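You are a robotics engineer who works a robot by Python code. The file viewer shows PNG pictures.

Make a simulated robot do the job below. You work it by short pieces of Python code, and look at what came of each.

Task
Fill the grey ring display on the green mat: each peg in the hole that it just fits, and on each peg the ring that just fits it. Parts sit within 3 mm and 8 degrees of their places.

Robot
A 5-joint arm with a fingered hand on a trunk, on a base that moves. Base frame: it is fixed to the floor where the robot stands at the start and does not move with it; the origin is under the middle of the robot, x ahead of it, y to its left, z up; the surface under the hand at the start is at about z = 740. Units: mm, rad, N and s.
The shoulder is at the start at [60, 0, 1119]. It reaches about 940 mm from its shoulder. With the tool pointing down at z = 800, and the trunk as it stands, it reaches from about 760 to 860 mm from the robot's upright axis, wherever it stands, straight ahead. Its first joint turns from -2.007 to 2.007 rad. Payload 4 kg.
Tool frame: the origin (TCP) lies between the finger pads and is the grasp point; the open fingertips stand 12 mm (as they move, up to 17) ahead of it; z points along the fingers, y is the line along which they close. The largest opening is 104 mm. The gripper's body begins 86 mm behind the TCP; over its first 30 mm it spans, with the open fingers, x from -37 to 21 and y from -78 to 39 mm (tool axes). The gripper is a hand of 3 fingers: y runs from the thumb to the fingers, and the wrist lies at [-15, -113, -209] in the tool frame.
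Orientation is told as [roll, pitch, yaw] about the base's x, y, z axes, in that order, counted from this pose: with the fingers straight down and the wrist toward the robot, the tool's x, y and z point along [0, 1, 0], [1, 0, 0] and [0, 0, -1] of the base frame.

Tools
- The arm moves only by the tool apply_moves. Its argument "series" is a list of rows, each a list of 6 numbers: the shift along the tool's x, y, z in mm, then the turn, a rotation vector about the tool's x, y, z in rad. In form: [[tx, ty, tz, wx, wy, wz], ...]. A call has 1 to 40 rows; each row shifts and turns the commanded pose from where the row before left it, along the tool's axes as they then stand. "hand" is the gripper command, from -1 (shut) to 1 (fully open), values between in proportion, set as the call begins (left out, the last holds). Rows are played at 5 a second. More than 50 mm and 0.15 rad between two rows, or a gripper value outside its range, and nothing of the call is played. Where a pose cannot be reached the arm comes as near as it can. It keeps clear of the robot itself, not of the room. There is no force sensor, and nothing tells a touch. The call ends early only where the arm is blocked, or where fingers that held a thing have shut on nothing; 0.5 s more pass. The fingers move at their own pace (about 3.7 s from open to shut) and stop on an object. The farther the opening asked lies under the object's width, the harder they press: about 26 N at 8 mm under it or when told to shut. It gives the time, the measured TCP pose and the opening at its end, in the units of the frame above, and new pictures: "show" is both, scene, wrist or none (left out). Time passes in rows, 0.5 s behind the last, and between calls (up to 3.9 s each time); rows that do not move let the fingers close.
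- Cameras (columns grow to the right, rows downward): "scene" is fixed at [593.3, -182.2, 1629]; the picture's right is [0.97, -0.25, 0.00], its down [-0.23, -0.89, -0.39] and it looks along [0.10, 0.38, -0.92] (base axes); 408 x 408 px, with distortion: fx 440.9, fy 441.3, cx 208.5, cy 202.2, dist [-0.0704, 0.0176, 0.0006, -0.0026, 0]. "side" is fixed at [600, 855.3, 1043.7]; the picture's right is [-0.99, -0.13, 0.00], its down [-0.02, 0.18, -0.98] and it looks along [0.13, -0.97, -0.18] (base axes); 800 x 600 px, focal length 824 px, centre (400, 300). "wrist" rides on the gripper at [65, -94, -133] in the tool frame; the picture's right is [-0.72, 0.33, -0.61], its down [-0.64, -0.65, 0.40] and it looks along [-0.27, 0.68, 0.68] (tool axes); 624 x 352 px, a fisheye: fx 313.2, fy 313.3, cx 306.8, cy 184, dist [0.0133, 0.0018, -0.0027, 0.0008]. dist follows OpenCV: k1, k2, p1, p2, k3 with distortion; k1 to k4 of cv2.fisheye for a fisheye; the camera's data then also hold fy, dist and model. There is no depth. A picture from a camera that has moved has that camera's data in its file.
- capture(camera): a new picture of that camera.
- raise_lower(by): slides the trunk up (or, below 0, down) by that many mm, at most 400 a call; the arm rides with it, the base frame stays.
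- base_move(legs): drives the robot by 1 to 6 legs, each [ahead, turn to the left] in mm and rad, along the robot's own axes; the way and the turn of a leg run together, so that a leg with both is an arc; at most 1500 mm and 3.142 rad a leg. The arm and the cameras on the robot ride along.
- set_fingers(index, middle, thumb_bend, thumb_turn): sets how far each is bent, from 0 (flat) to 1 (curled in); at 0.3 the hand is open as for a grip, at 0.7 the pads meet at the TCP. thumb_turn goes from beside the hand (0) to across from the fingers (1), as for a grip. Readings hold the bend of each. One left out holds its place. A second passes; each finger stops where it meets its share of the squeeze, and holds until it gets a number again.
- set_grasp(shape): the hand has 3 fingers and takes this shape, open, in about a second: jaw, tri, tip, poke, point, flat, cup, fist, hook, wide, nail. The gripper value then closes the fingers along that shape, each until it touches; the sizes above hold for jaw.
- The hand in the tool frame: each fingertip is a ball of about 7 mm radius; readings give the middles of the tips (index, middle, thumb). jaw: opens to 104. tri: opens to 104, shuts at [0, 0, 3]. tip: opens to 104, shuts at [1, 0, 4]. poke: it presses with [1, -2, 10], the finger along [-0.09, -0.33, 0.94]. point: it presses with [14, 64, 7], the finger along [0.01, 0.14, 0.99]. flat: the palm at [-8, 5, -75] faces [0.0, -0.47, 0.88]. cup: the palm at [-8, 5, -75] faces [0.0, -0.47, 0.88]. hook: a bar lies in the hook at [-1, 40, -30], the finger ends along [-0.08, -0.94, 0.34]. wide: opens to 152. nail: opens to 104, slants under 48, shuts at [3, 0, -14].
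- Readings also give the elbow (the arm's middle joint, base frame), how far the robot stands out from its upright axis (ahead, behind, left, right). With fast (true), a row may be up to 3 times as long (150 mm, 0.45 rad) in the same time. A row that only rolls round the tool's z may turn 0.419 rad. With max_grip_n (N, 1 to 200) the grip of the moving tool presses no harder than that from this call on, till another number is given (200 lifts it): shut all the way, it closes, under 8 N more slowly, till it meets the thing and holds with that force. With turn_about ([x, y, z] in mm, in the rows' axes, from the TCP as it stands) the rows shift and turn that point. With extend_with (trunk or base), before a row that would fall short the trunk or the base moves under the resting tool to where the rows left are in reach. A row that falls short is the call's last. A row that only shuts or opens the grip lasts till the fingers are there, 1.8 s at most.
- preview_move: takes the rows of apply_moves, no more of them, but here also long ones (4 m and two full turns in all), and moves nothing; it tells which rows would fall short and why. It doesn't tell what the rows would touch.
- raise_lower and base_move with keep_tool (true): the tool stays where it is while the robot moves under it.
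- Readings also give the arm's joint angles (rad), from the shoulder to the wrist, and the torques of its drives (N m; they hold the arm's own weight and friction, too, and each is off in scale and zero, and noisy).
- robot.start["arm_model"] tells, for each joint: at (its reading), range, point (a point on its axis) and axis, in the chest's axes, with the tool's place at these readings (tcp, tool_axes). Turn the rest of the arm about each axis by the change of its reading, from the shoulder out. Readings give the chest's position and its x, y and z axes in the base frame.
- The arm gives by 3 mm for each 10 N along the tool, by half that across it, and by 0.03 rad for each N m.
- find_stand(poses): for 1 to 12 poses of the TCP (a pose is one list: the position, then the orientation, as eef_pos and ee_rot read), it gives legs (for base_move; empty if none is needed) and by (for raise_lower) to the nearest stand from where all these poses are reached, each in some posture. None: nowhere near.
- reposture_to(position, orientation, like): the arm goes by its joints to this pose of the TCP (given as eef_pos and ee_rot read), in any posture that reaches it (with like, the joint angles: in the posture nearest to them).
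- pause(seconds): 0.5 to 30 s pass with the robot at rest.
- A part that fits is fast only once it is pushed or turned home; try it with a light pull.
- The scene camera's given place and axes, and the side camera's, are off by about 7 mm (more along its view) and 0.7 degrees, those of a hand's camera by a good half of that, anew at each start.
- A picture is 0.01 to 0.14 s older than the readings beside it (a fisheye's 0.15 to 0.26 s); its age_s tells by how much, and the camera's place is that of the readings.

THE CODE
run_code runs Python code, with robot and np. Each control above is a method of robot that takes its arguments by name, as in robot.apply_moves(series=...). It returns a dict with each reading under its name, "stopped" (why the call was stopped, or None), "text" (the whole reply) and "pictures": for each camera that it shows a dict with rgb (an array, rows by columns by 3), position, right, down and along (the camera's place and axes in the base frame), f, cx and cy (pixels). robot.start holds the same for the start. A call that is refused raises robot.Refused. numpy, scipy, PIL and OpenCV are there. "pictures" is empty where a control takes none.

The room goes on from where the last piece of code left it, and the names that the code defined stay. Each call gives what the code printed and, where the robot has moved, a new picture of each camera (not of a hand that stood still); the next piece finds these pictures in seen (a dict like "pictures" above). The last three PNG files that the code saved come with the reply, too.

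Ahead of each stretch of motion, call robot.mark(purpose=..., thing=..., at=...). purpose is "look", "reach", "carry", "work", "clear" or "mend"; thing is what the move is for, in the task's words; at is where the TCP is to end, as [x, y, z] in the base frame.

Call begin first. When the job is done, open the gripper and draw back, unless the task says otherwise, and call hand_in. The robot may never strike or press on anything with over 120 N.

Request:
begin()

```text
The code runs in /workdir/runs/start0.
t: 0.0
eef_pos: [557.6, 374.6, 1019.0]
ee_rot: [0.009, 0.0, 0.607]
finger_gap: 103.4
shape: jaw
bend: [0.3, 0.3, 0.3, 0.97]
fingertips: [[6.2, 57.8, 2.9], [-11.3, 58.4, 4.1], [0.0, -58.9, 2.0]]
joint angles: [-0.618, 0.503, 0.0, 1.67, 0.0, 0.323, 0.016]
joint torques: [0.95, -16.96, 0.27, -8.95, -0.05, -0.67, 0.09]
elbow: [220.3, 114.6, 1400.1]
trunk travel left (down, up): [-632.0, 358.0]
robot x, y, heading: [0.5, -2.9, 0.0]
stands out: [633.0, 286.0, 423.0, 326.0]
chest position: [0.5, 0.6, 1119.7]
chest axes: [[1.0, 0.0, 0.0], [0.0, 1.0, -0.0002], [0.0, 0.0002, 1.0]]
at 0 s; pictures: scene, wrist, side
```

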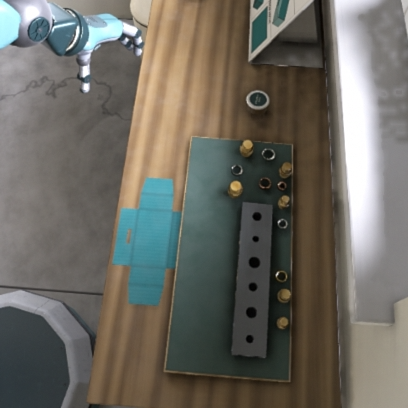

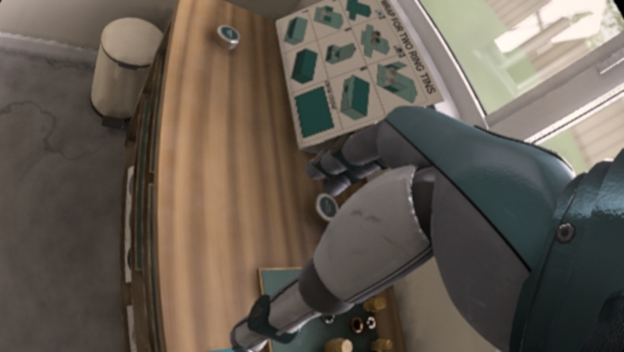

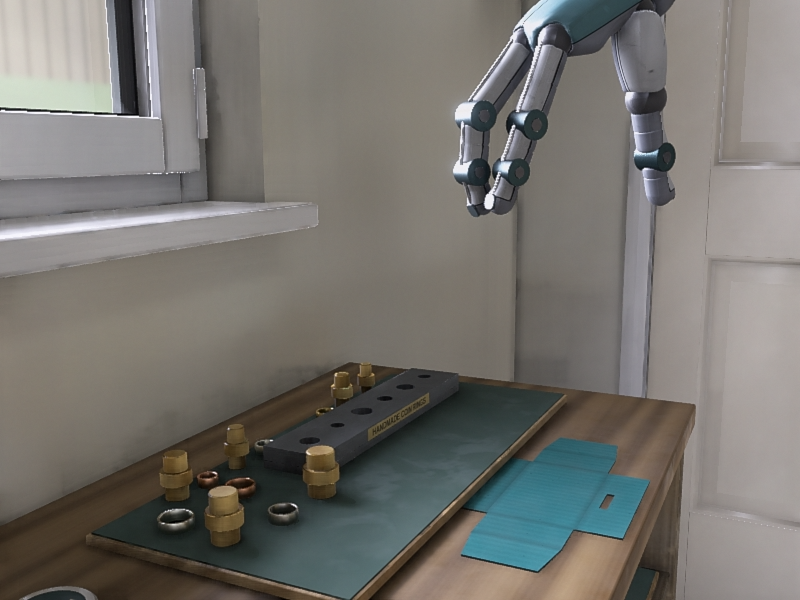

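```python
import cv2, json
from PIL import Image
s=robot.start
for k,v in s.items():
    if k not in('pictures','text'): print(k,v)
for k,p in s['pictures'].items():
    print(k,{a:(b if a!='rgb' else b.shape) for a,b in p.items()})
def crop(img,x0,y0,x1,y1,sc,name):
    c=cv2.resize(img[y0:y1,x0:x1],None,fx=sc,fy=sc,interpolation=cv2.INTER_CUBIC)
    Image.fromarray(c).save(name)
crop(s['pictures']['scene']['rgb'],190,125,320,385,5,'a.png')
crop(s['pictures']['side']['rgb'],130,340,480,570,4,'b.png')
```

```text
stopped None
t 0.0
eef_pos [557.6, 374.6, 1019.0]
ee_rot [0.009, 0.0, 0.607]
finger_gap 103.4
shape jaw
bend [0.3, 0.3, 0.3, 0.97]
fingertips [[6.2, 57.8, 2.9], [-11.3, 58.4, 4.1], [0.0, -58.9, 2.0]]
joint angles [-0.618, 0.503, 0.0, 1.67, 0.0, 0.323, 0.016]
joint torques [0.95, -16.96, 0.27, -8.95, -0.05, -0.67, 0.09]
elbow [220.3, 114.6, 1400.1]
trunk travel left (down, up) [-632.0, 358.0]
robot x, y, heading [0.5, -2.9, 0.0]
stands out [633.0, 286.0, 423.0, 326.0]
chest position [0.5, 0.6, 1119.7]
chest axes [[1.0, 0.0, 0.0], [0.0, 1.0, -0.0002], [0.0, 0.0002, 1.0]]
arm_model {'at': [-0.61837, 0.50265, 0.0, 1.67011, 0.0, 0.32323, 0.01501], 'range': [[-1.95477, 1.95477], [-0.31416, 2.70526], [0.0, 0.0], [0.03491, 2.56563], [0.0, 0.0], [-2.00713, 2.00713], [-3.00197, 3.00197]], 'point': [[60.0, -0.2, -99.9], [60.0, -0.2, 0.1], [99.9, 28.2, 89.3], [219.9, 113.5, 279.5], [313.3, 180.0, 246.0], [475.3, 295.3, 109.5], [509.6, 319.7, 53.6]], 'axis': [[0.0, 0.0002, -1.0], [-0.5798, 0.8148, 0.0001], [0.0, 0.0, 0.0], [-0.5798, 0.8148, 0.0001], [0.0, 0.0, 0.0], [-0.5798, 0.8148, 0.0001], [0.4903, 0.349, -0.7986]], 'slides': [False, False, False, False, False, False, False], 'tcp': [558.8, 374.0, -99.6], 'tool_axes': [[-0.57, 0.8216, 0.0091], [0.8217, 0.57, -0.0001], [-0.0053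, 0.0075, -1.0]]}
scene {'position': array([ 593.3, -182.2, 1629. ]), 'right': array([ 0.9671, -0.2546,  0.    ]), 'down': array([-0.2344, -0.8904, -0.3901]), 'along': array([ 0.0993,  0.3772, -0.9208]), 'f': 440.9, 'cx': 208.5, 'cy': 202.2, 'fy': 441.3, 'dist': array([-0.0704,  0.0176,  0.0006, -0.0026,  0.    ]), 'model': 'radial', 'age_s': 0.067, 'rgb': (408, 408, 3)}
wrist {'position': array([ 445.1,  372.5, 1152.4]), 'right': array([ 0.6827, -0.4095,  0.6051]), 'down': array([-0.174 , -0.8954, -0.4098]), 'along': array([ 0.7097,  0.1744, -0.6825]), 'f': 313.2, 'cx': 306.8, 'cy': 184.0, 'fy': 313.3, 'dist': array([ 0.0133,  0.0018, -0.0027,  0.0008]), 'model': 'fisheye', 'age_s': 0.193, 'rgb': (352, 624, 3)}
side {'position': array([ 600. ,  855.3, 1043.7]), 'right': array([-0.991, -0.134,  0.   ]), 'down': array([-0.0243,  0.18  , -0.9834]), 'along': array([ 0.1318, -0.9745, -0.1816]), 'f': 824.2, 'cx': 400.0, 'cy': 300.0, 'age_s': 0.07, 'rgb': (600, 800, 3)}
at 0 s; pictures: a.png, b.png
```

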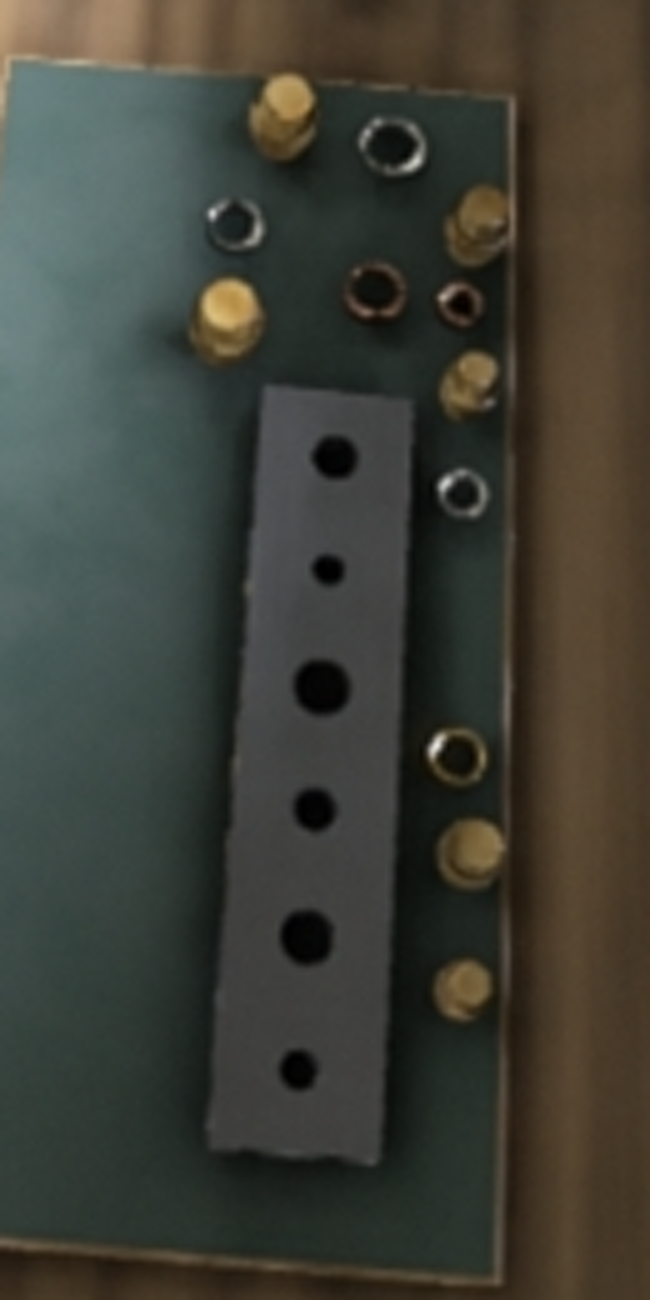

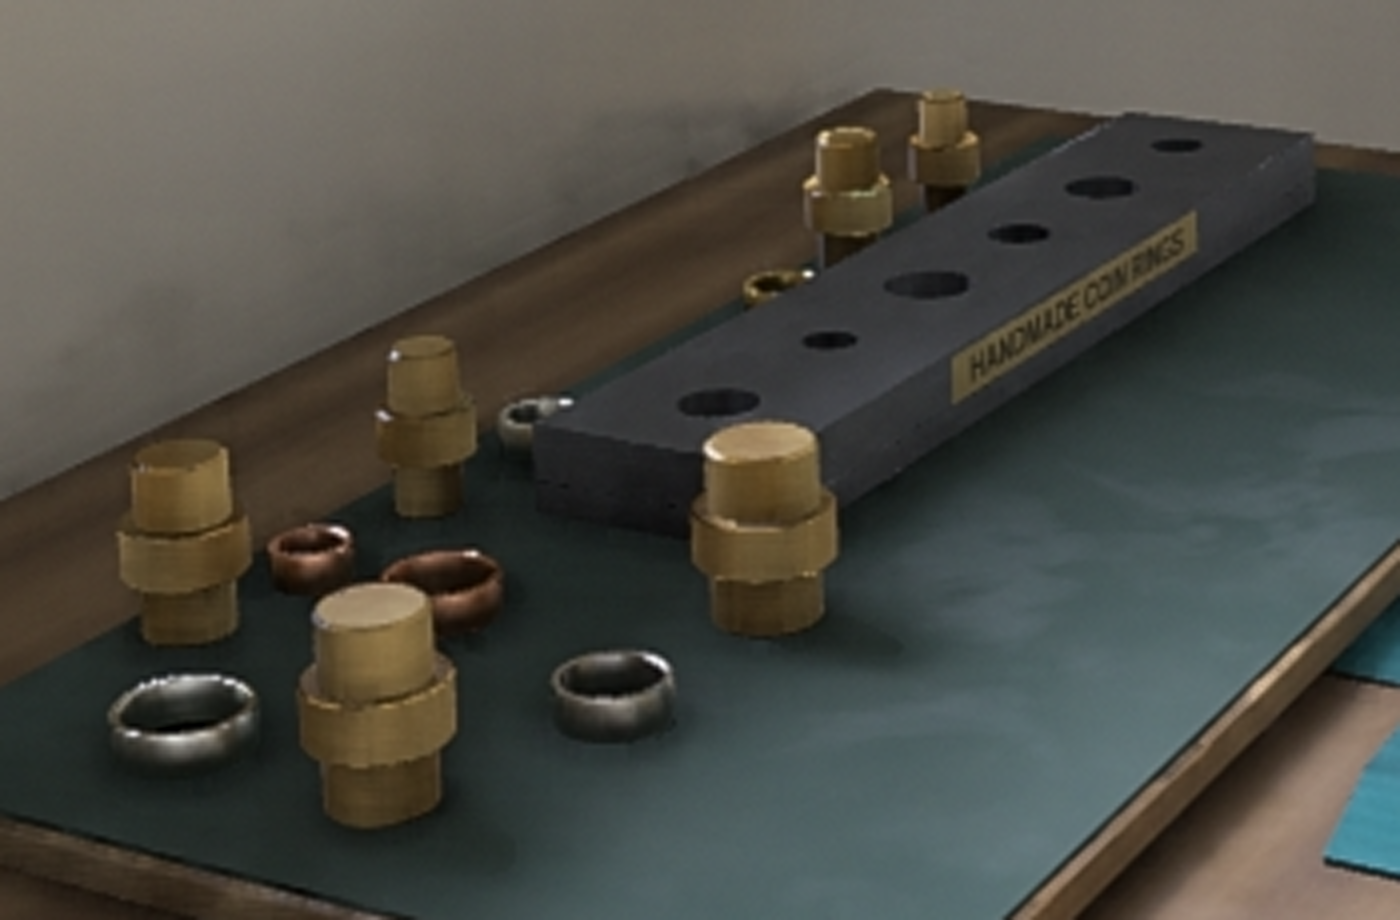

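```python
import time
from scipy.spatial.transform import Rotation as Rot
from scipy.optimize import least_squares
def cap(cam,n=1):
    L=[robot.capture(camera=cam) for i in range(n)]
    p=dict(L[-1]['pictures'][cam]); 
    st=np.array([l['pictures'][cam]['rgb'] for l in L]).astype(np.float32)
    p['avg']=st.mean(0); p['sd']=st.std(0).mean(); p['rgb']=np.clip(p['avg']+.5,0,255).astype(np.uint8)
    return p,L[-1]
t0=time.time()
sc0,r=cap('scene',8); print(time.time()-t0, sc0['sd']); print(r['text']); 
sd0,r=cap('side',8); print(time.time()-t0, sd0['sd'])
wr0,r=cap('wrist',8); print(time.time()-t0, wr0['sd']); print(r.keys())
crop(sc0['rgb'],150,120,320,260,8,'a.png')
crop(sc0['rgb'],150,250,320,390,8,'b.png')
crop(sd0['rgb'],0,0,800,600,2,'c.png')
```

```text
3.869065284729004 0.7214976
taken
9.322428464889526 0.69087374
15.182601928710938 5.0916786
dict_keys(['stopped', 'text', 'taken', 'pictures'])
at 0 s; pictures: a.png, b.png, c.png
```

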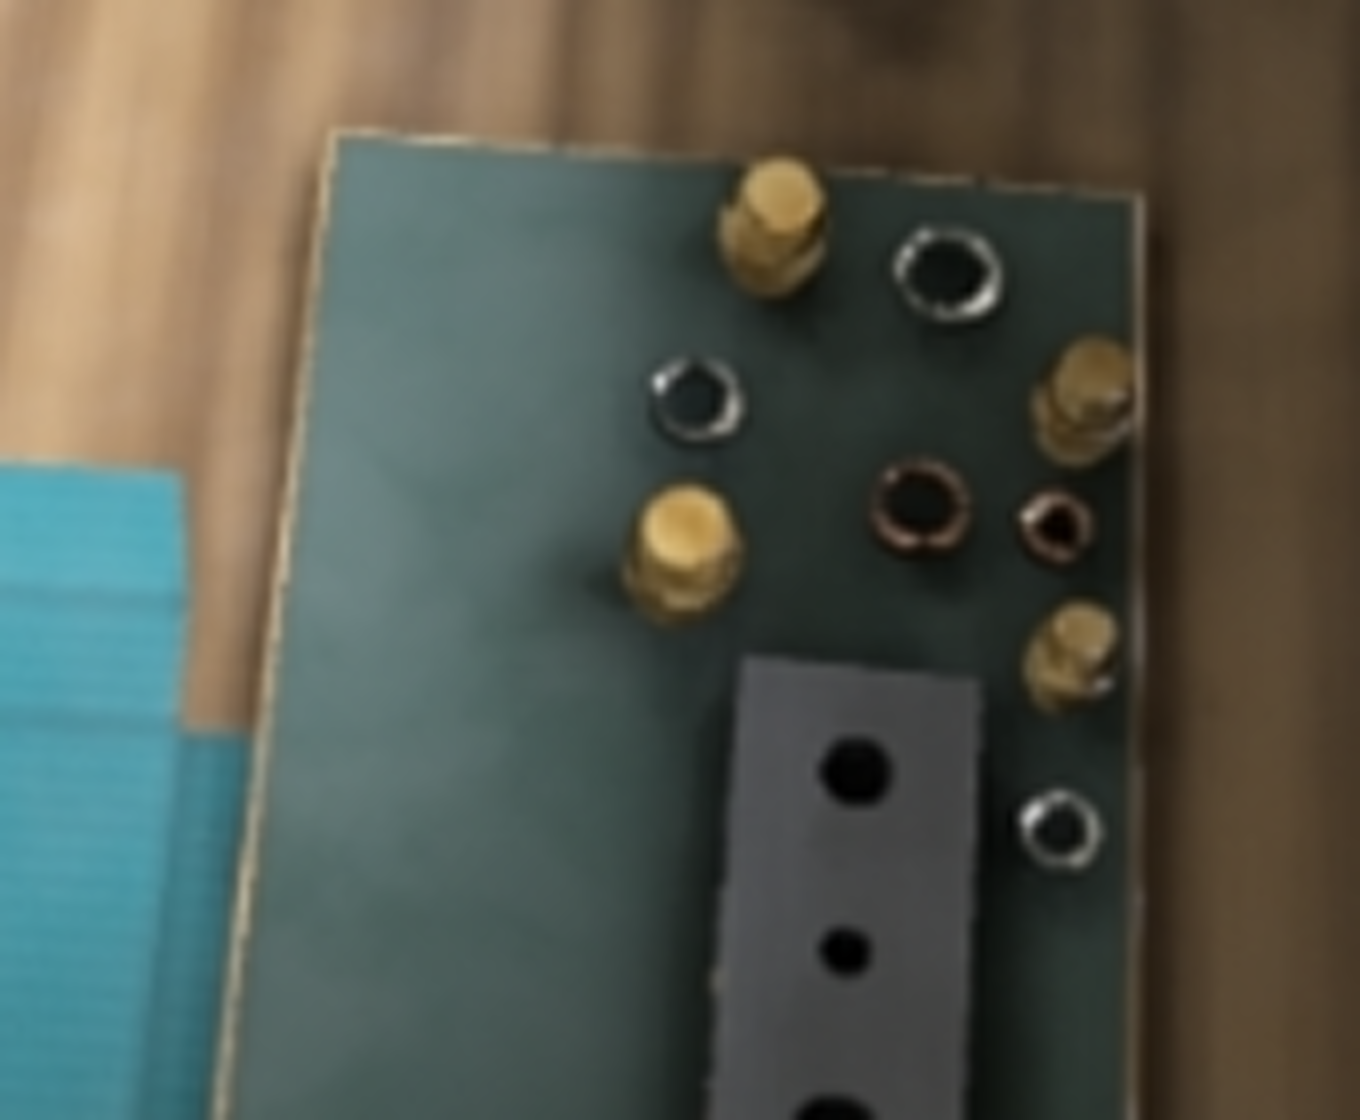

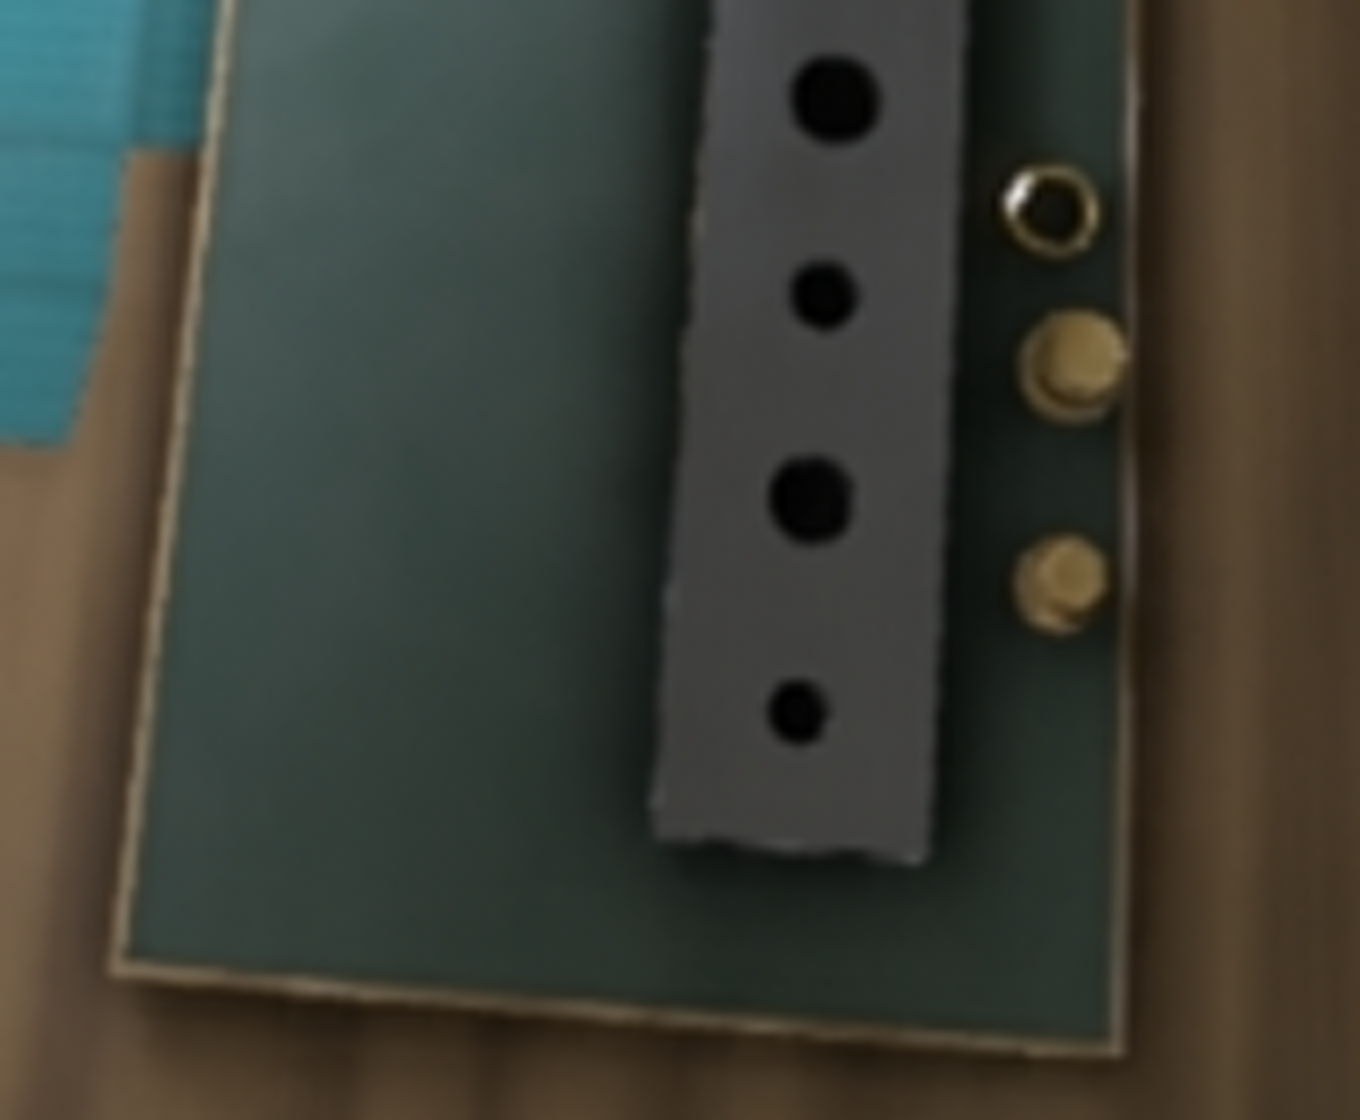

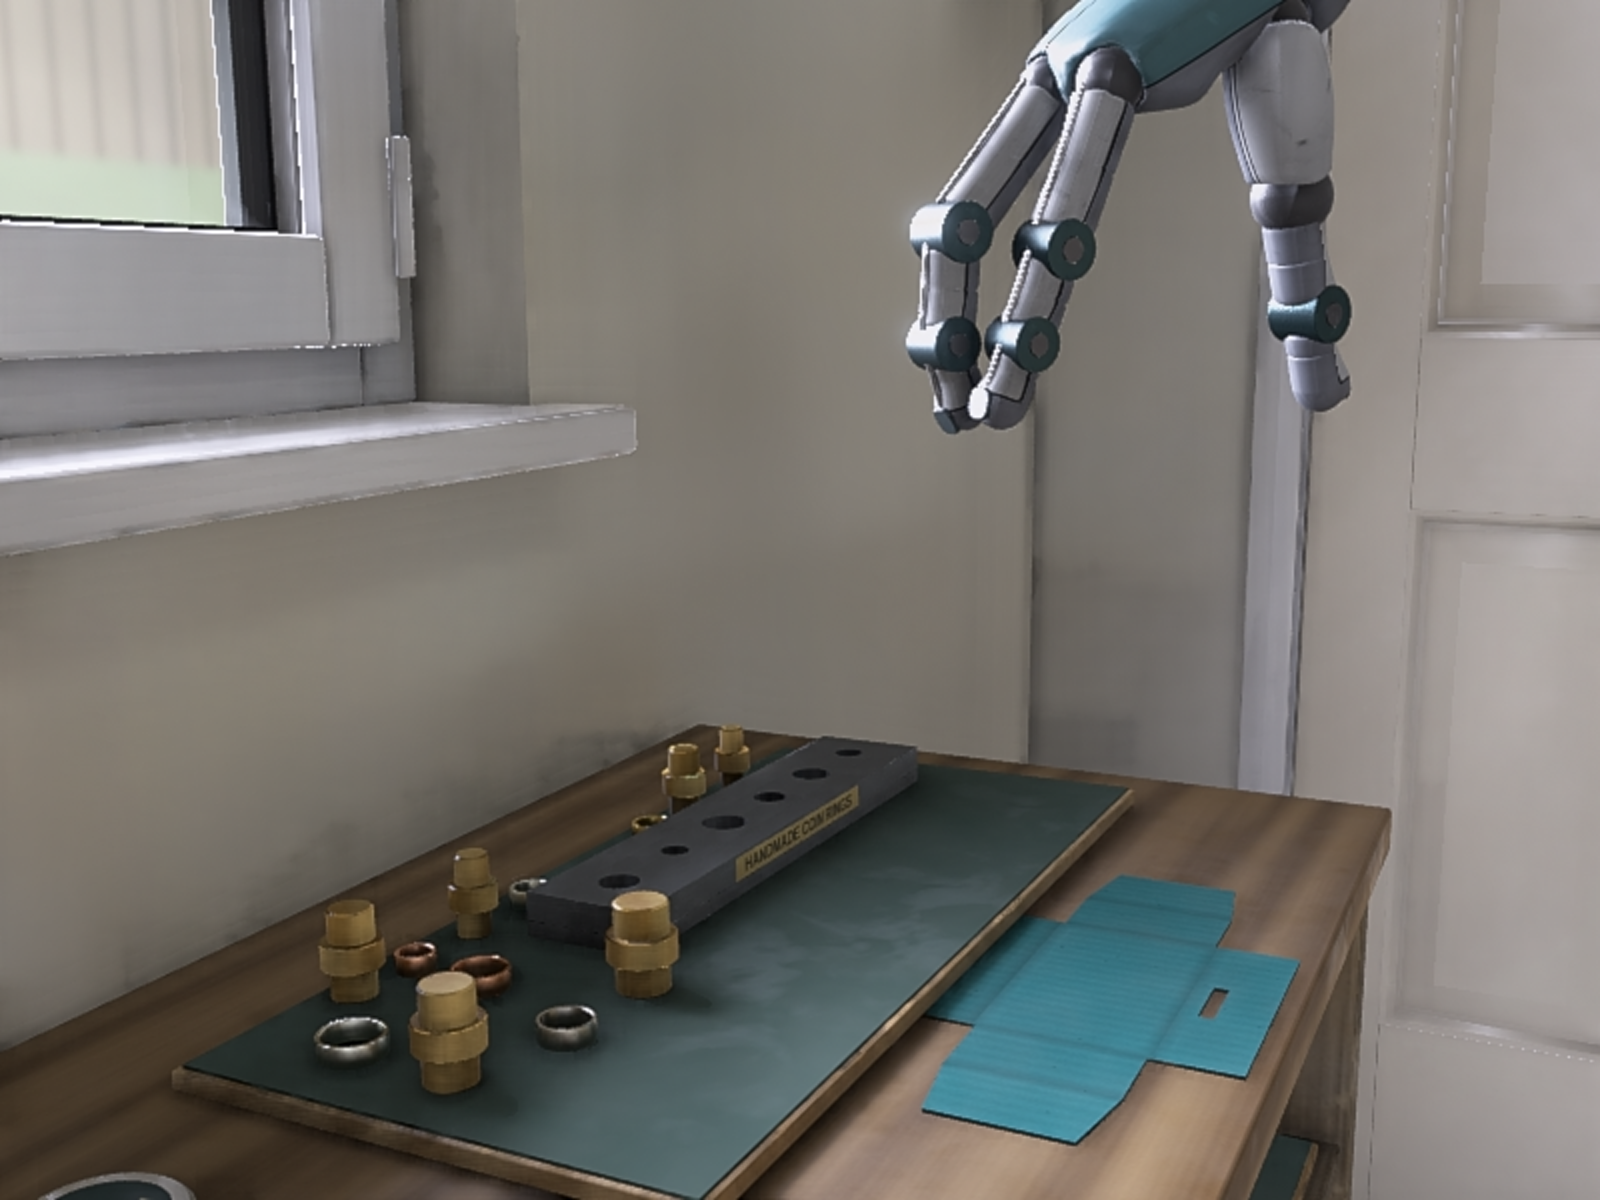

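```python
def camR(p): 
    R=np.array([p['right'],p['down'],p['along']],float).T
    U,_,Vt=np.linalg.svd(R); return U@Vt
class Cam:
    def __init__(s,p,R=None,t=None):
        s.p=p; s.R=camR(p) if R is None else R; s.t=np.array(p['position'],float) if t is None else t
        s.f=p['f']; s.fy=p.get('fy',p['f']); s.cx=p['cx']; s.cy=p['cy']; s.d=p.get('dist'); s.m=p.get('model')
    def adj(s,x):
        return Cam(s.p,s.R@Rot.from_rotvec(x[3:6]).as_matrix(),s.t+s.R@np.array(x[:3]))
    def proj(s,P):
        P=np.asarray(P,float); Q=(P-s.t)@s.R
        if s.m=='fisheye':
            r=np.hypot(Q[...,0],Q[...,1]); th=np.arctan2(r,Q[...,2]); k=s.d
            td=th*(1+k[0]*th**2+k[1]*th**4+k[2]*th**6+k[3]*th**8); x=Q[...,0]/(r+1e-12)*td; y=Q[...,1]/(r+1e-12)*td
        else:
            x=Q[...,0]/Q[...,2]; y=Q[...,1]/Q[...,2]
            if s.m=='radial':
                k1,k2,p1,p2,k3=s.d; r2=x*x+y*y; g=1+k1*r2+k2*r2**2+k3*r2**3
                x,y=x*g+2*p1*x*y+p2*(r2+2*x*x), y*g+p1*(r2+2*y*y)+2*p2*x*y
        return np.stack([s.f*x+s.cx,s.fy*y+s.cy],-1)
    def ray(s,uv):
        uv=np.asarray(uv,float); xd=(uv[...,0]-s.cx)/s.f; yd=(uv[...,1]-s.cy)/s.fy
        if s.m=='fisheye':
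            td=np.hypot(xd,yd); th=td.copy(); k=s.d
            for i in range(12): th=td/(1+k[0]*th**2+k[1]*th**4+k[2]*th**6+k[3]*th**8)
            v=np.stack([xd/(td+1e-12)*np.sin(th),yd/(td+1e-12)*np.sin(th),np.cos(th)],-1)
        else:
            x,y=xd,yd
            if s.m=='radial':
                k1,k2,p1,p2,k3=s.d
                for i in range(12):
                    r2=x*x+y*y; g=1+k1*r2+k2*r2**2+k3*r2**3
                    x,y=(xd-2*p1*x*y-p2*(r2+2*x*x))/g,(yd-p1*(r2+2*y*y)-2*p2*x*y)/g
            v=np.stack([x,y,np.ones_like(x)],-1); v=v/np.linalg.norm(v,axis=-1,keepdims=True)
        return v@s.R.T
    def onz(s,uv,z):
        d=s.ray(uv); return s.t+d*((z-s.t[2])/d[...,2])[...,None]
def tri(obs):
    A=np.zeros((3,3));b=np.zeros(3)
    for c,uv in obs:
        d=c.ray(uv); M=np.eye(3)-np.outer(d,d); A+=M; b+=M@c.t
    P=np.linalg.solve(A,b); return P,[np.round(c.proj(P)-uv,1) for c,uv in obs]
SC0=Cam(sc0); SD0=Cam(sd0); WR0=Cam(wr0)
def unc(X,Y,x0,y0,sc): return np.array([x0+(X+.5)/sc-.5,y0+(Y+.5)/sc-.5])
A=lambda X,Y:unc(X,Y,150,120,8); B=lambda X,Y:unc(X,Y,150,250,8); C=lambda X,Y:unc(X,Y,0,0,2); D=lambda X,Y:unc(X,Y,130,340,4)
pts={'h1':(A(856,771),D(719,402)),'h2':(A(846,951),D(830,340)),'h3':(B(835,100),D(926,285)),'h4':(B(824,295),D(1018,233)),'h5':(B(811,500),D(1099,187)),'h6':(B(797,712),D(1176,145)),
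'matTR':(A(1143,192),C(173,1070)),'matBL':(B(112,976),C(1133,788)),
'dTR':(A(981,680),D(536,423)),'dBL':(B(652,838),D(1313,134)),'dBR':(B(930,864),D(1128,113)),
'pA':(A(782,193),D(373,605)),'pB':(A(1094,374),D(180,455)),'pC':(A(686,527),D(761,441)),'pD':(A(1084,631),D(423,346)),'pE':(B(1082,352),D(847,135)),'pF':(B(1071,570),D(941,96)),
'r1':(A(947,270),D(185,703)),'r2':(A(697,396),D(613,674)),'r3':(A(920,503),D(443,570)),'r4':(A(1057,523),D(311,540)),'r5':(A(1060,827),D(536,410)),'r6':(B(1052,208),D(778,281))}
np.set_printoptions(precision=2,suppress=True,linewidth=160)
P0={}
for k,(a,b) in pts.items():
    P,e=tri([(SC0,a),(SD0,b)]); P0[k]=P; print(k,P,e)
R0=np.array([[0,1,0],[1,0,0],[0,0,-1.]]).T
def toolR(rpy): return Rot.from_euler('xyz',rpy).as_matrix()@R0
Rt=toolR(s['ee_rot']); pt=np.array(s['eef_pos'])
print(Rt)
for f in s['fingertips']:
    P=pt+Rt@np.array(f); print(P,SC0.proj(P),SD0.proj(P),WR0.proj(P))
crop(wr0['rgb'],0,0,624,352,2.5,'a.png')
crop(sc0['rgb'],0,0,160,110,8,'b.png')
crop(sd0['rgb'],440,80,700,230,5,'c.png')
```

```text
h1 [782.17 116.96 765.37] [array([ 2.5, -1.3]), array([6. , 1.4])]
h2 [764.93  69.8  765.78] [array([ 2.6, -1.2]), array([5.6, 1.2])]
h3 [748.19  22.58 765.79] [array([ 2.9, -1.3]), array([5.9, 1.2])]
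h4 [730.79 -24.51 766.67] [array([ 2.9, -1.2]), array([5.4, 0.9])]
h5 [713.64 -71.69 767.01] [array([ 3.2, -1.2]), array([5.5, 0.8])]
h6 [ 696.03 -118.57  767.52] [array([ 3.2, -1.2]), array([5.2, 0.7])]
matTR [924.26 280.33 737.3 ] [array([ 2.3, -1.8]), array([8.1, 2.9])]
matBL [ 523.65 -134.55  747.95] [array([ 2.6, -0.6]), array([ 4. , -0.1])]
dTR [822.47 134.03 764.1 ] [array([ 2.4, -1.4]), array([6.1, 1.7])]
dBL [ 655.19 -137.39  767.62] [array([ 3.3, -1.1]), array([5.1, 0.5])]
dBR [ 716.17 -159.58  765.85] [array([ 3. , -1.2]), array([4.7, 0.7])]
pA [809.57 281.06 782.23] [array([ 2.3, -1.4]), array([7.4, 2.2])]
pB [877.77 207.45 780.22] [array([ 2.9, -2. ]), array([8.4, 2.9])]
pC [754.96 188.26 783.78] [array([ 2.4, -1.2]), array([6.4, 1.5])]
pD [849.05 134.36 781.77] [array([ 2.6, -1.6]), array([6.5, 2.1])]
pE [785.26 -56.56 783.7 ] [array([ 3.3, -1.6]), array([5.9, 1.3])]
pF [ 766.36 -105.11  783.53] [array([ 3.3, -1.5]), array([5.5, 1.1])]
r1 [856.28 262.73 750.34] [array([ 2.3, -1.6]), array([7.6, 2.4])]
r2 [774.69 240.23 752.07] [array([ 2.2, -1.1]), array([6.5, 1.6])]
r3 [825.82 193.42 751.73] [array([ 2.4, -1.4]), array([6.7, 1.9])]
r4 [861.39 178.82 750.51] [array([ 2.5, -1.6]), array([6.8, 2.2])]
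r5 [834.2   93.17 751.52] [array([ 2.9, -1.6]), array([6.8, 1.9])]
r6 [796.57 -15.   752.19] [array([ 3.3, -1.6]), array([6.4, 1.5])]
[[-0.57  0.82 -0.01]
 [ 0.82  0.57  0.01]
 [ 0.01  0.   -1.  ]]
[ 601.52  412.68 1016.16] [129.05  40.51] [509.14 200.66] [318.49 173.07]
[ 611.99  398.66 1014.8 ] [136.29  45.61] [489.95 201.39] [335.52 189.65]
[ 509.21  341.02 1017.  ] [83.83 81.74] [665.07 193.07] [252.43 340.06]
at 0 s; pictures: a.png, b.png, c.png
```

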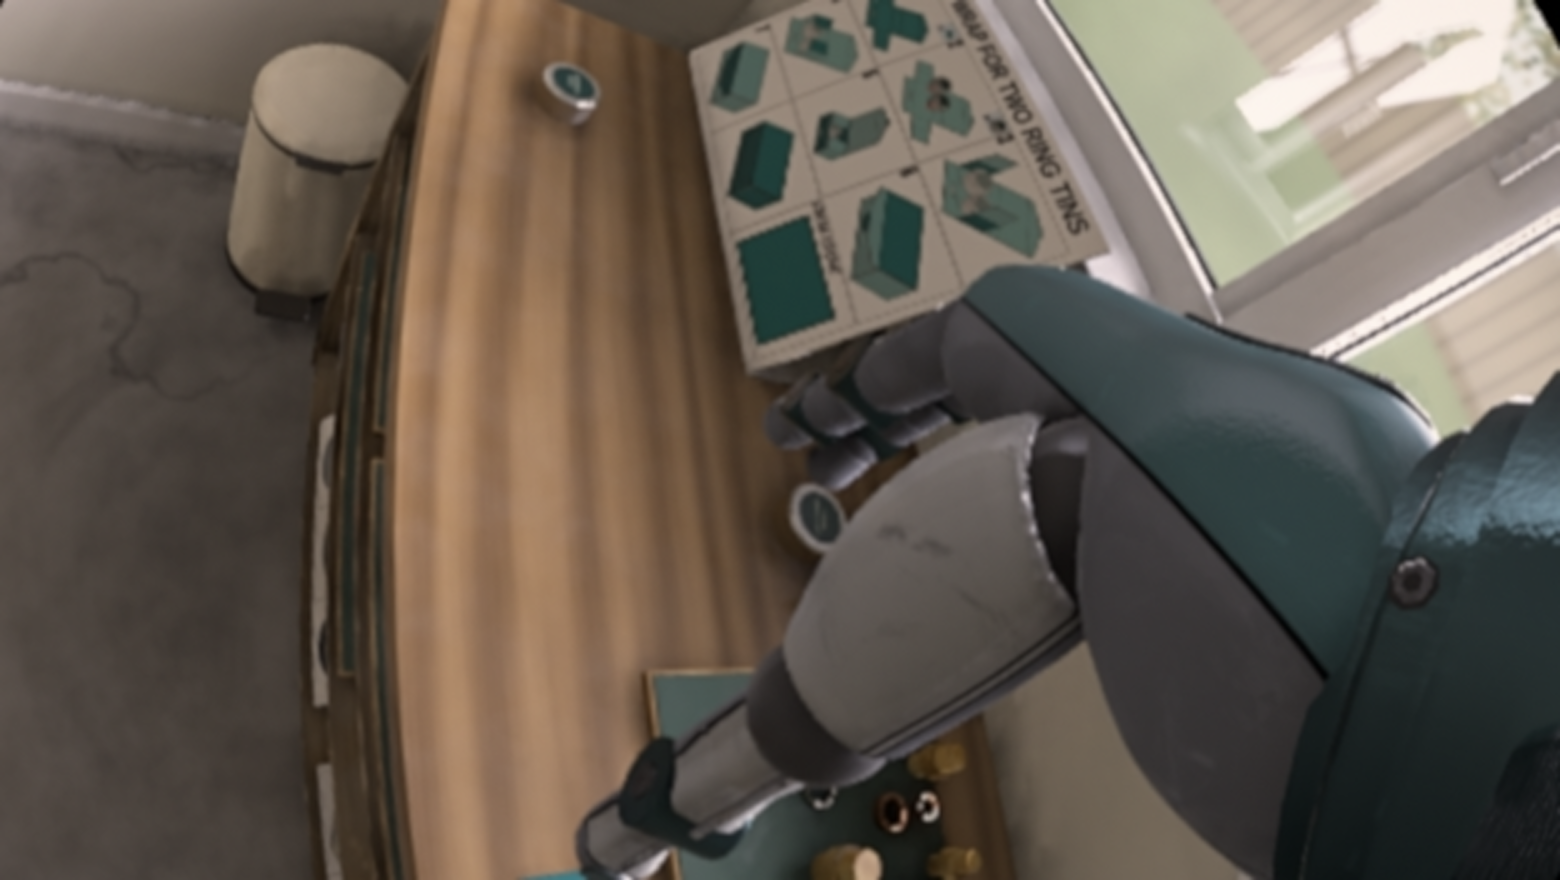

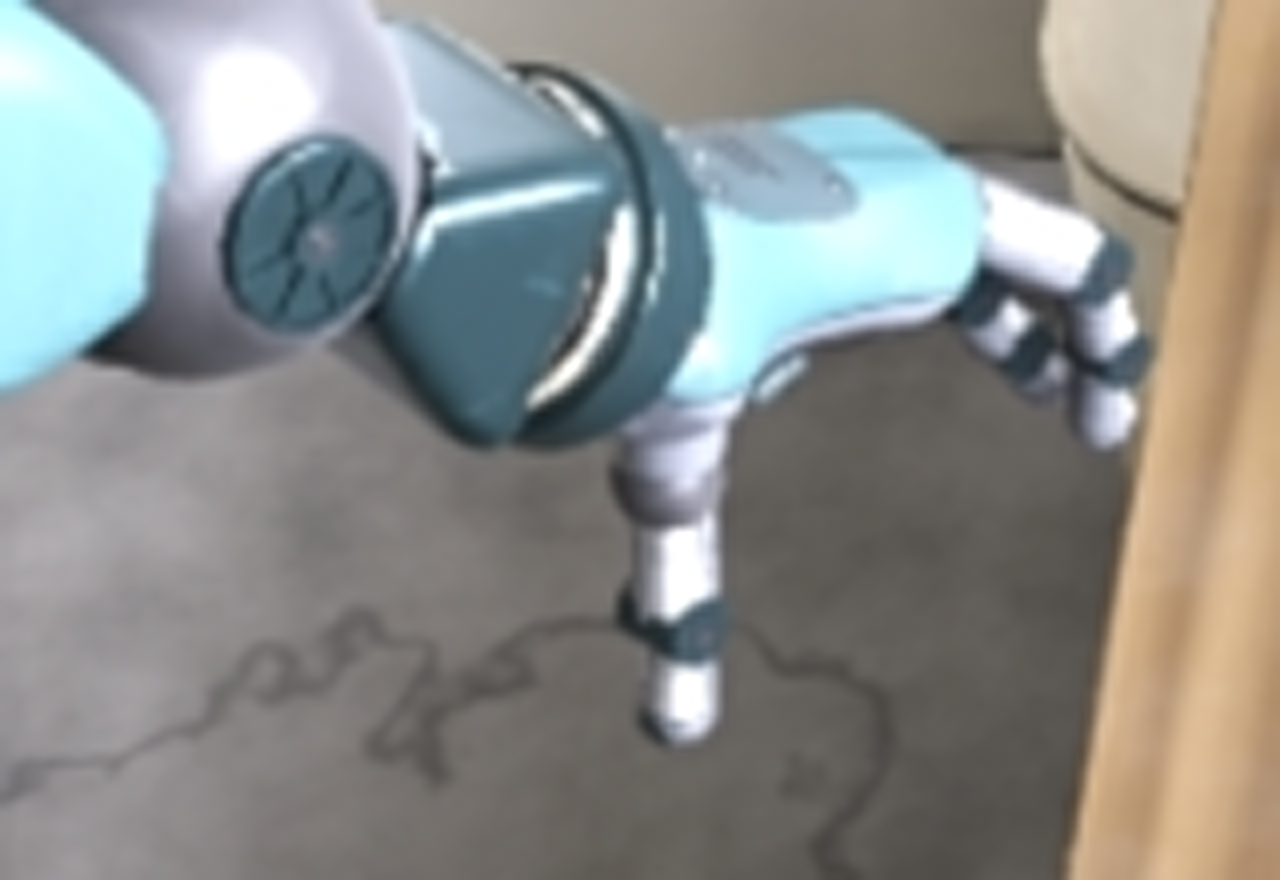

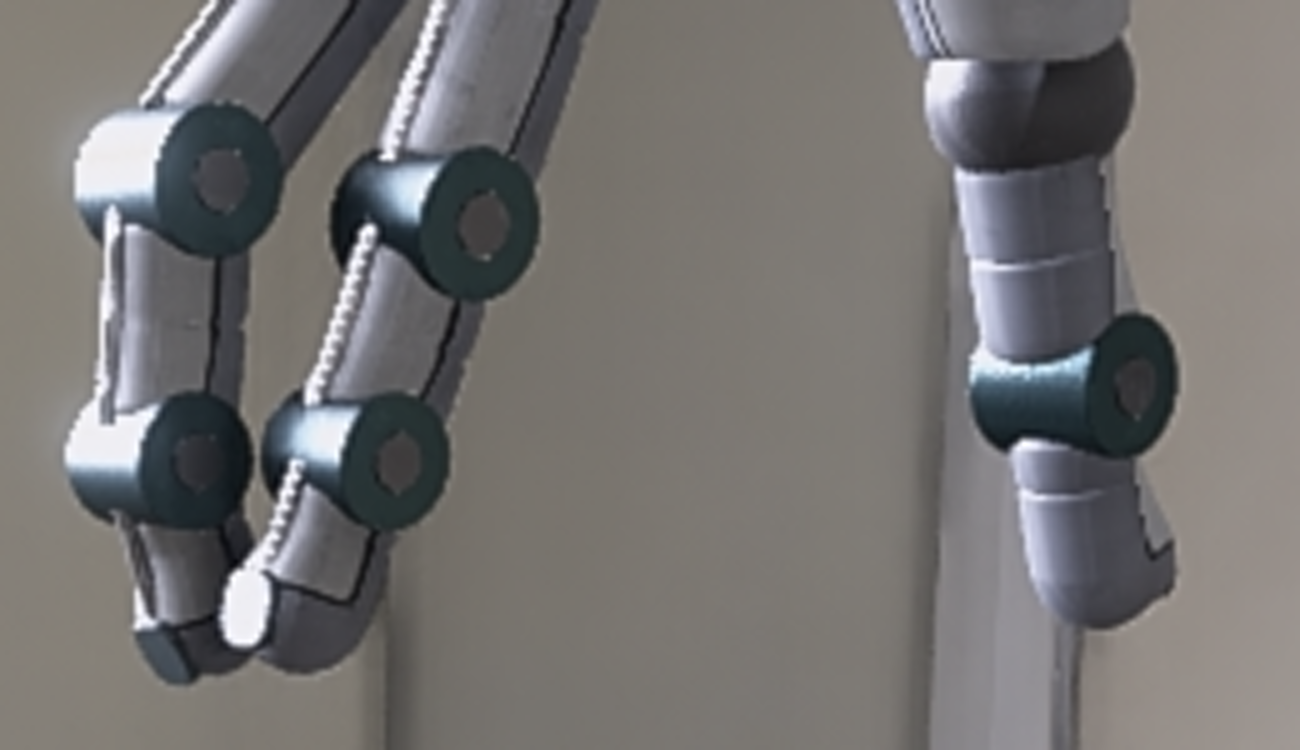

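```python
L=[robot.capture(camera='wrist')['pictures']['wrist'] for i in range(6)]
g=[cv2.cvtColor(l['rgb'],cv2.COLOR_RGB2GRAY).astype(np.float32) for l in L]
for i in range(6): print(cv2.phaseCorrelate(g[0],g[i]),g[i].mean(),L[i]['position'],L[i]['along'],L[i]['age_s'])
L=[robot.capture(camera='side')['pictures']['side'] for i in range(4)]
g=[cv2.cvtColor(l['rgb'],cv2.COLOR_RGB2GRAY).astype(np.float32) for l in L]
for i in range(4): print(cv2.phaseCorrelate(g[0],g[i]),g[i].mean())
tipsW=[pt+Rt@np.array(f) for f in s['fingertips']]
tipSD=[(502,201.6),(481,202.4),(658,192.6)]; tipSC=[(129.8,46),(137.4,51.8),(84.7,88.8)]
keys=list(pts)
grp={k:(0 if k[0] in 'hd' else 1 if k[0]=='m' else 2 if k[0]=='p' else 3) for k in keys}
def res(x):
    a=SC0.adj(x[:6]); b=SD0.adj(x[6:12]); zs=x[12:16]; xy=x[16:].reshape(-1,2); r=[]
    pri=np.array([5,5,9,.008,.008,.008])
    r+=list(x[:6]/pri)+list(x[6:12]/pri)
    for i,k in enumerate(keys):
        P=np.r_[xy[i],zs[grp[k]]]; w=0.15 if k[0]=='h' else 0.4
        r+=list((a.proj(P)-pts[k][0])/w)+list((b.proj(P)-pts[k][1])/w)
    for P,u,v in zip(tipsW,tipSC,tipSD):
        r+=list((a.proj(P)-u)/.8)+list((b.proj(P)-v)/1.5)
    return np.array(r)
x0=np.r_[np.zeros(12),766,746,783,752,np.array([P0[k][:2] for k in keys]).ravel()]
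o=least_squares(res,x0,x_scale='jac'); cov=np.linalg.inv(o.jac.T@o.jac); sg=np.sqrt(np.diag(cov))
print(o.cost,o.x[:3],np.degrees(o.x[3:6]),o.x[6:9],np.degrees(o.x[9:12]),o.x[12:16],sg[12:18])
SC=SC0.adj(o.x[:6]); SD=SD0.adj(o.x[6:12]); xcal=o.x[:12].copy()
P1={k:np.r_[o.x[16:].reshape(-1,2)[i],o.x[12+grp[k]]] for i,k in enumerate(keys)}
for k in keys: print(k,P1[k],SC.proj(P1[k])-pts[k][0],SD.proj(P1[k])-pts[k][1])
print(o.fun[-12:])
print([np.linalg.norm(P1['h%d'%i]-P1['h%d'%(i+1)]) for i in range(1,6)])
for uv in [(152,5),(120,205),(88,403),(340,400),(325,80)]: print(SC.onz(np.array(uv,float),740))
print(tri([(SC,(394,323)),(SD,C(636,407))]),tri([(SC,(354,322)),(SD,C(636,407))]))
```

```text
((0.5, 0.0), 1.0) 95.16124 [ 445.1  372.5 1152.4] [ 0.71  0.17 -0.68] 0.193
((0.4968172526340595, 0.0010955230376339387), 0.9742167402479384) 91.52593 [ 445.1  372.5 1152.4] [ 0.71  0.17 -0.68] 0.193
((0.5030220683702282, 0.004936835840879894), 0.9778281344265408) 94.878075 [ 445.1  372.5 1152.4] [ 0.71  0.17 -0.68] 0.193
((0.500306421408311, -0.002966113547842042), 0.9738030343967014) 87.33637 [ 445.1  372.5 1152.4] [ 0.71  0.17 -0.68] 0.193
((0.5023893341947883, 0.007220690573348065), 0.9745712399631077) 90.14166 [ 445.1  372.5 1152.4] [ 0.71  0.17 -0.68] 0.193
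((0.49826571922574203, 0.005519889978870651), 0.9730561803521051) 96.942024 [ 445.1  372.5 1152.4] [ 0.71  0.17 -0.68] 0.193
((0.0, 0.0), 1.0) 115.16175
((0.0021569756302142196, -0.001421011154320695), 0.9920390012741089) 115.15988
((0.0011786024725211064, 0.001967829808222632), 0.9914561666488647) 115.161285
((-0.0011774014877801164, -0.0022223740432423256), 0.9914788172721862) 115.16191
23.809615188593636 [-1.48 -3.89 -6.75] [ 0.43  0.22 -0.33] [1.19 0.83 9.04] [0.42 0.45 0.9 ] [777.08 753.74 794.78 764.79] [1.91 2.1  1.82 2.03 2.19 2.58]
h1 [779.94 122.06 777.08] [-0.08  0.14] [-0.05  0.1 ]
h2 [762.82  75.23 777.08] [-0.15  0.11] [-0.08  0.04]
h3 [746.45  28.49 777.08] [ 0.17 -0.22] [ 0.12 -0.2 ]
h4 [729.04 -18.7  777.08] [-0.02  0.05] [-0.02  0.07]
h5 [712.08 -65.72 777.08] [ 0.13 -0.03] [0.08 0.05]
h6 [ 694.41 -112.52  777.08] [-0.07  0.07] [-0.05  0.1 ]
matTR [919.66 283.37 753.74] [-0.14 -0.14] [-0.03 -0.15]
matBL [ 523.65 -128.2   753.74] [-0.1   0.12] [-0.09  0.26]
dTR [819.4  138.93 777.08] [-0.32  0.05] [-0.14 -0.18]
dBL [ 653.99 -130.85  777.08] [ 0.03 -0.21] [ 0.06 -0.49]
dBR [ 713.85 -153.03  777.08] [-0.6  -0.04] [-0.37 -0.73]
pA [806.93 285.28 794.78] [0.04 0.12] [0.   0.09]
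pB [874.38 211.75 794.78] [ 0.44 -0.65] [ 0.23 -0.2 ]
pC [753.24 193.63 794.78] [0.15 0.01] [0.05 0.09]
pD [845.59 138.73 794.78] [-0.16  0.09] [-0.08 -0.04]
pE [782.7  -51.24 794.78] [0.14 0.08] [0.06 0.31]
pF [763.69 -99.3  794.78] [-0.14  0.01] [-0.09 -0.16]
r1 [853.12 266.57 764.79] [ 0.07 -0.07] [ 0.03 -0.  ]
r2 [772.76 245.48 764.79] [-0.04 -0.1 ] [-0.   -0.09]
r3 [823.21 197.6  764.79] [0.05 0.22] [-0.01  0.2 ]
r4 [858.01 183.12 764.79] [-0.08 -0.06] [-0.02 -0.1 ]
r5 [831.66  97.93 764.79] [ 0.38 -0.13] [0.18 0.15]
r6 [794.39  -9.36 764.79] [ 0.45 -0.29] [ 0.28 -0.05]
[ 0.08  1.32 -0.78 -0.03 -0.48  0.46  0.21  0.2   0.15 -1.39  0.53 -0.44]
[np.float64(49.86332673173487), np.float64(49.52391174403432), np.float64(50.29922266554632), np.float64(49.98028375071272), np.float64(50.02366486373642)]
[692.81 813.39 740.  ]
[503.35 235.4  740.  ]
[ 373.32 -147.41  740.  ]
[ 833.94 -262.92  740.  ]
[1068.87  448.53  740.  ]
(array([ 853.44, -168.42,  991.56]), [array([-15.1,   8. ]), array([-18. ,  -7.5])]) (array([ 825.72, -146.36,  983.31]), [array([ 0., -0.]), array([0., 0.])])
at 0 s; pictures: none, as the robot has not moved
```

```python
from scipy.ndimage import map_coordinates, gaussian_filter
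def samp(img,uv,order=3):
    uv=np.asarray(uv); return np.stack([map_coordinates(img[...,c].astype(np.float32),[uv[...,1],uv[...,0]],order=order,mode='nearest') for c in range(3)],-1)
def billboard(cam,img,P,w=22,zlo=-50,zhi=10,res=8):
    d=P-cam.t; d[2]=0; d/=np.linalg.norm(d); rgt=np.cross(d,[0,0,1.])
    a=np.arange(-w,w,1/res); z=np.arange(zhi,zlo,-1/res)
    Q=P+a[None,:,None]*rgt+z[:,None,None]*np.array([0,0,1.])
    return samp(img,cam.proj(Q)),a,z
def u8(x,g=1): return np.clip(255*(np.clip(x,0,255)/255)**g,0,255).astype(np.uint8)
def grid(im,a,z,step=5):
    im=np.ascontiguousarray(im)
    for i,v in enumerate(a):
        if abs(v/step-round(v/step))<1e-6: im[:8,i]=(255,0,0); im[-8:,i]=(255,0,0)
    for i,v in enumerate(z):
        if abs(v/step-round(v/step))<1e-6: im[i,:8]=(255,0,0); cv2.putText(im,str(int(round(v))),(10,i+4),0,.4,(255,255,255),1)
    return im
ims=[]
for k in ['pA','pB','pC','pD','pE','pF']:
    im,a,z=billboard(SD,sd0['avg'],P1[k],res=10); ims.append(grid(u8(im,.7),a,z))
Image.fromarray(np.vstack([np.hstack(ims[:3]),np.hstack(ims[3:])])).save('a.png')
ims=[]
for k in ['r1','r2','r3','r4','r5','r6']:
    im,a,z=billboard(SD,sd0['avg'],P1[k],res=10,zlo=-20,zhi=12); ims.append(grid(u8(im,.7),a,z))
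Image.fromarray(np.vstack([np.hstack(ims[:3]),np.hstack(ims[3:])])).save('b.png')
from scipy.special import erf
def fitdisc(cam,img,P,r0,lin=2.2,m=7):
    c=cam.proj(P); th=np.linspace(0,2*np.pi,120,endpoint=False)
    def outline(x): return cam.proj(np.stack([x[0]+x[2]*np.cos(th),x[1]+x[2]*np.sin(th),0*th+P[2]],-1))
    ol=outline([P[0],P[1],r0+m]); lo=np.floor(ol.min(0)).astype(int)-1; hi=np.ceil(ol.max(0)).astype(int)+1
    U,V=np.meshgrid(np.arange(lo[0],hi[0]+1),np.arange(lo[1],hi[1]+1)); uv=np.stack([U.ravel(),V.ravel()],-1)
    I=((img[uv[:,1],uv[:,0]].mean(-1))/255)**lin; I=I/I.max()
    def f(x):
        ol=outline(x); t=np.roll(ol,-1,0)-np.roll(ol,1,0); n=np.stack([t[:,1],-t[:,0]],-1); n/=np.linalg.norm(n,axis=1,keepdims=True)
        n*=np.sign(((ol-ol.mean(0))*n).sum(1))[:,None]
        sd=(uv@n.T-(ol*n).sum(1)).max(1); w=.5+.5*erf(sd/x[3]/2**.5)
        return x[4]*(1-w)+w*(x[5]+(uv-c)@x[6:8])-I
    o=least_squares(f,[P[0],P[1],r0,.6,0,.9,0,0],x_scale='jac'); return o.x[:4],o.fun.std()
for i in range(1,7):
    k='h%d'%i; print(k,*[fitdisc(SC,sc0['avg'],P1[k],9,l)[0] for l in (1,2.2)],*[fitdisc(SD,sd0['avg'],P1[k],9,l,4)[0] for l in (1,2.2)])
```

```text
h1 [780.13 122.04   9.43   0.64] [780.24 122.08  10.24   0.49] [779.95 122.32   9.82   0.5 ] [808.62 125.59  79.14   8.42]
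h2 [762.93  75.24   6.4    0.68] [762.97  75.21   7.3    0.51] [762.89  75.29   6.79   0.36] [762.87  75.36   7.07   0.31]
h3 [745.91  28.35  11.4    0.67] [745.96  28.37  12.18   0.54] [745.93  28.61  11.55   0.35] [745.99  28.6   11.76   0.29]
h4 [728.87 -18.57   8.32   0.68] [728.91 -18.47   9.11   0.53] [728.54 -18.6    8.42   0.37] [728.56 -18.6    8.92   0.27]
h5 [711.63 -65.6   10.3    0.65] [711.74 -65.59  10.99   0.51] [711.56 -65.66  10.56   0.34] [711.56 -65.69  10.84   0.29]
h6 [ 694.57 -112.41    7.1     0.62] [ 694.64 -112.41    7.75    0.48] [ 694.01 -112.84    7.44    0.31] [ 694.15 -112.89    7.94    0.24]
at 0 s; pictures: a.png, b.png
```

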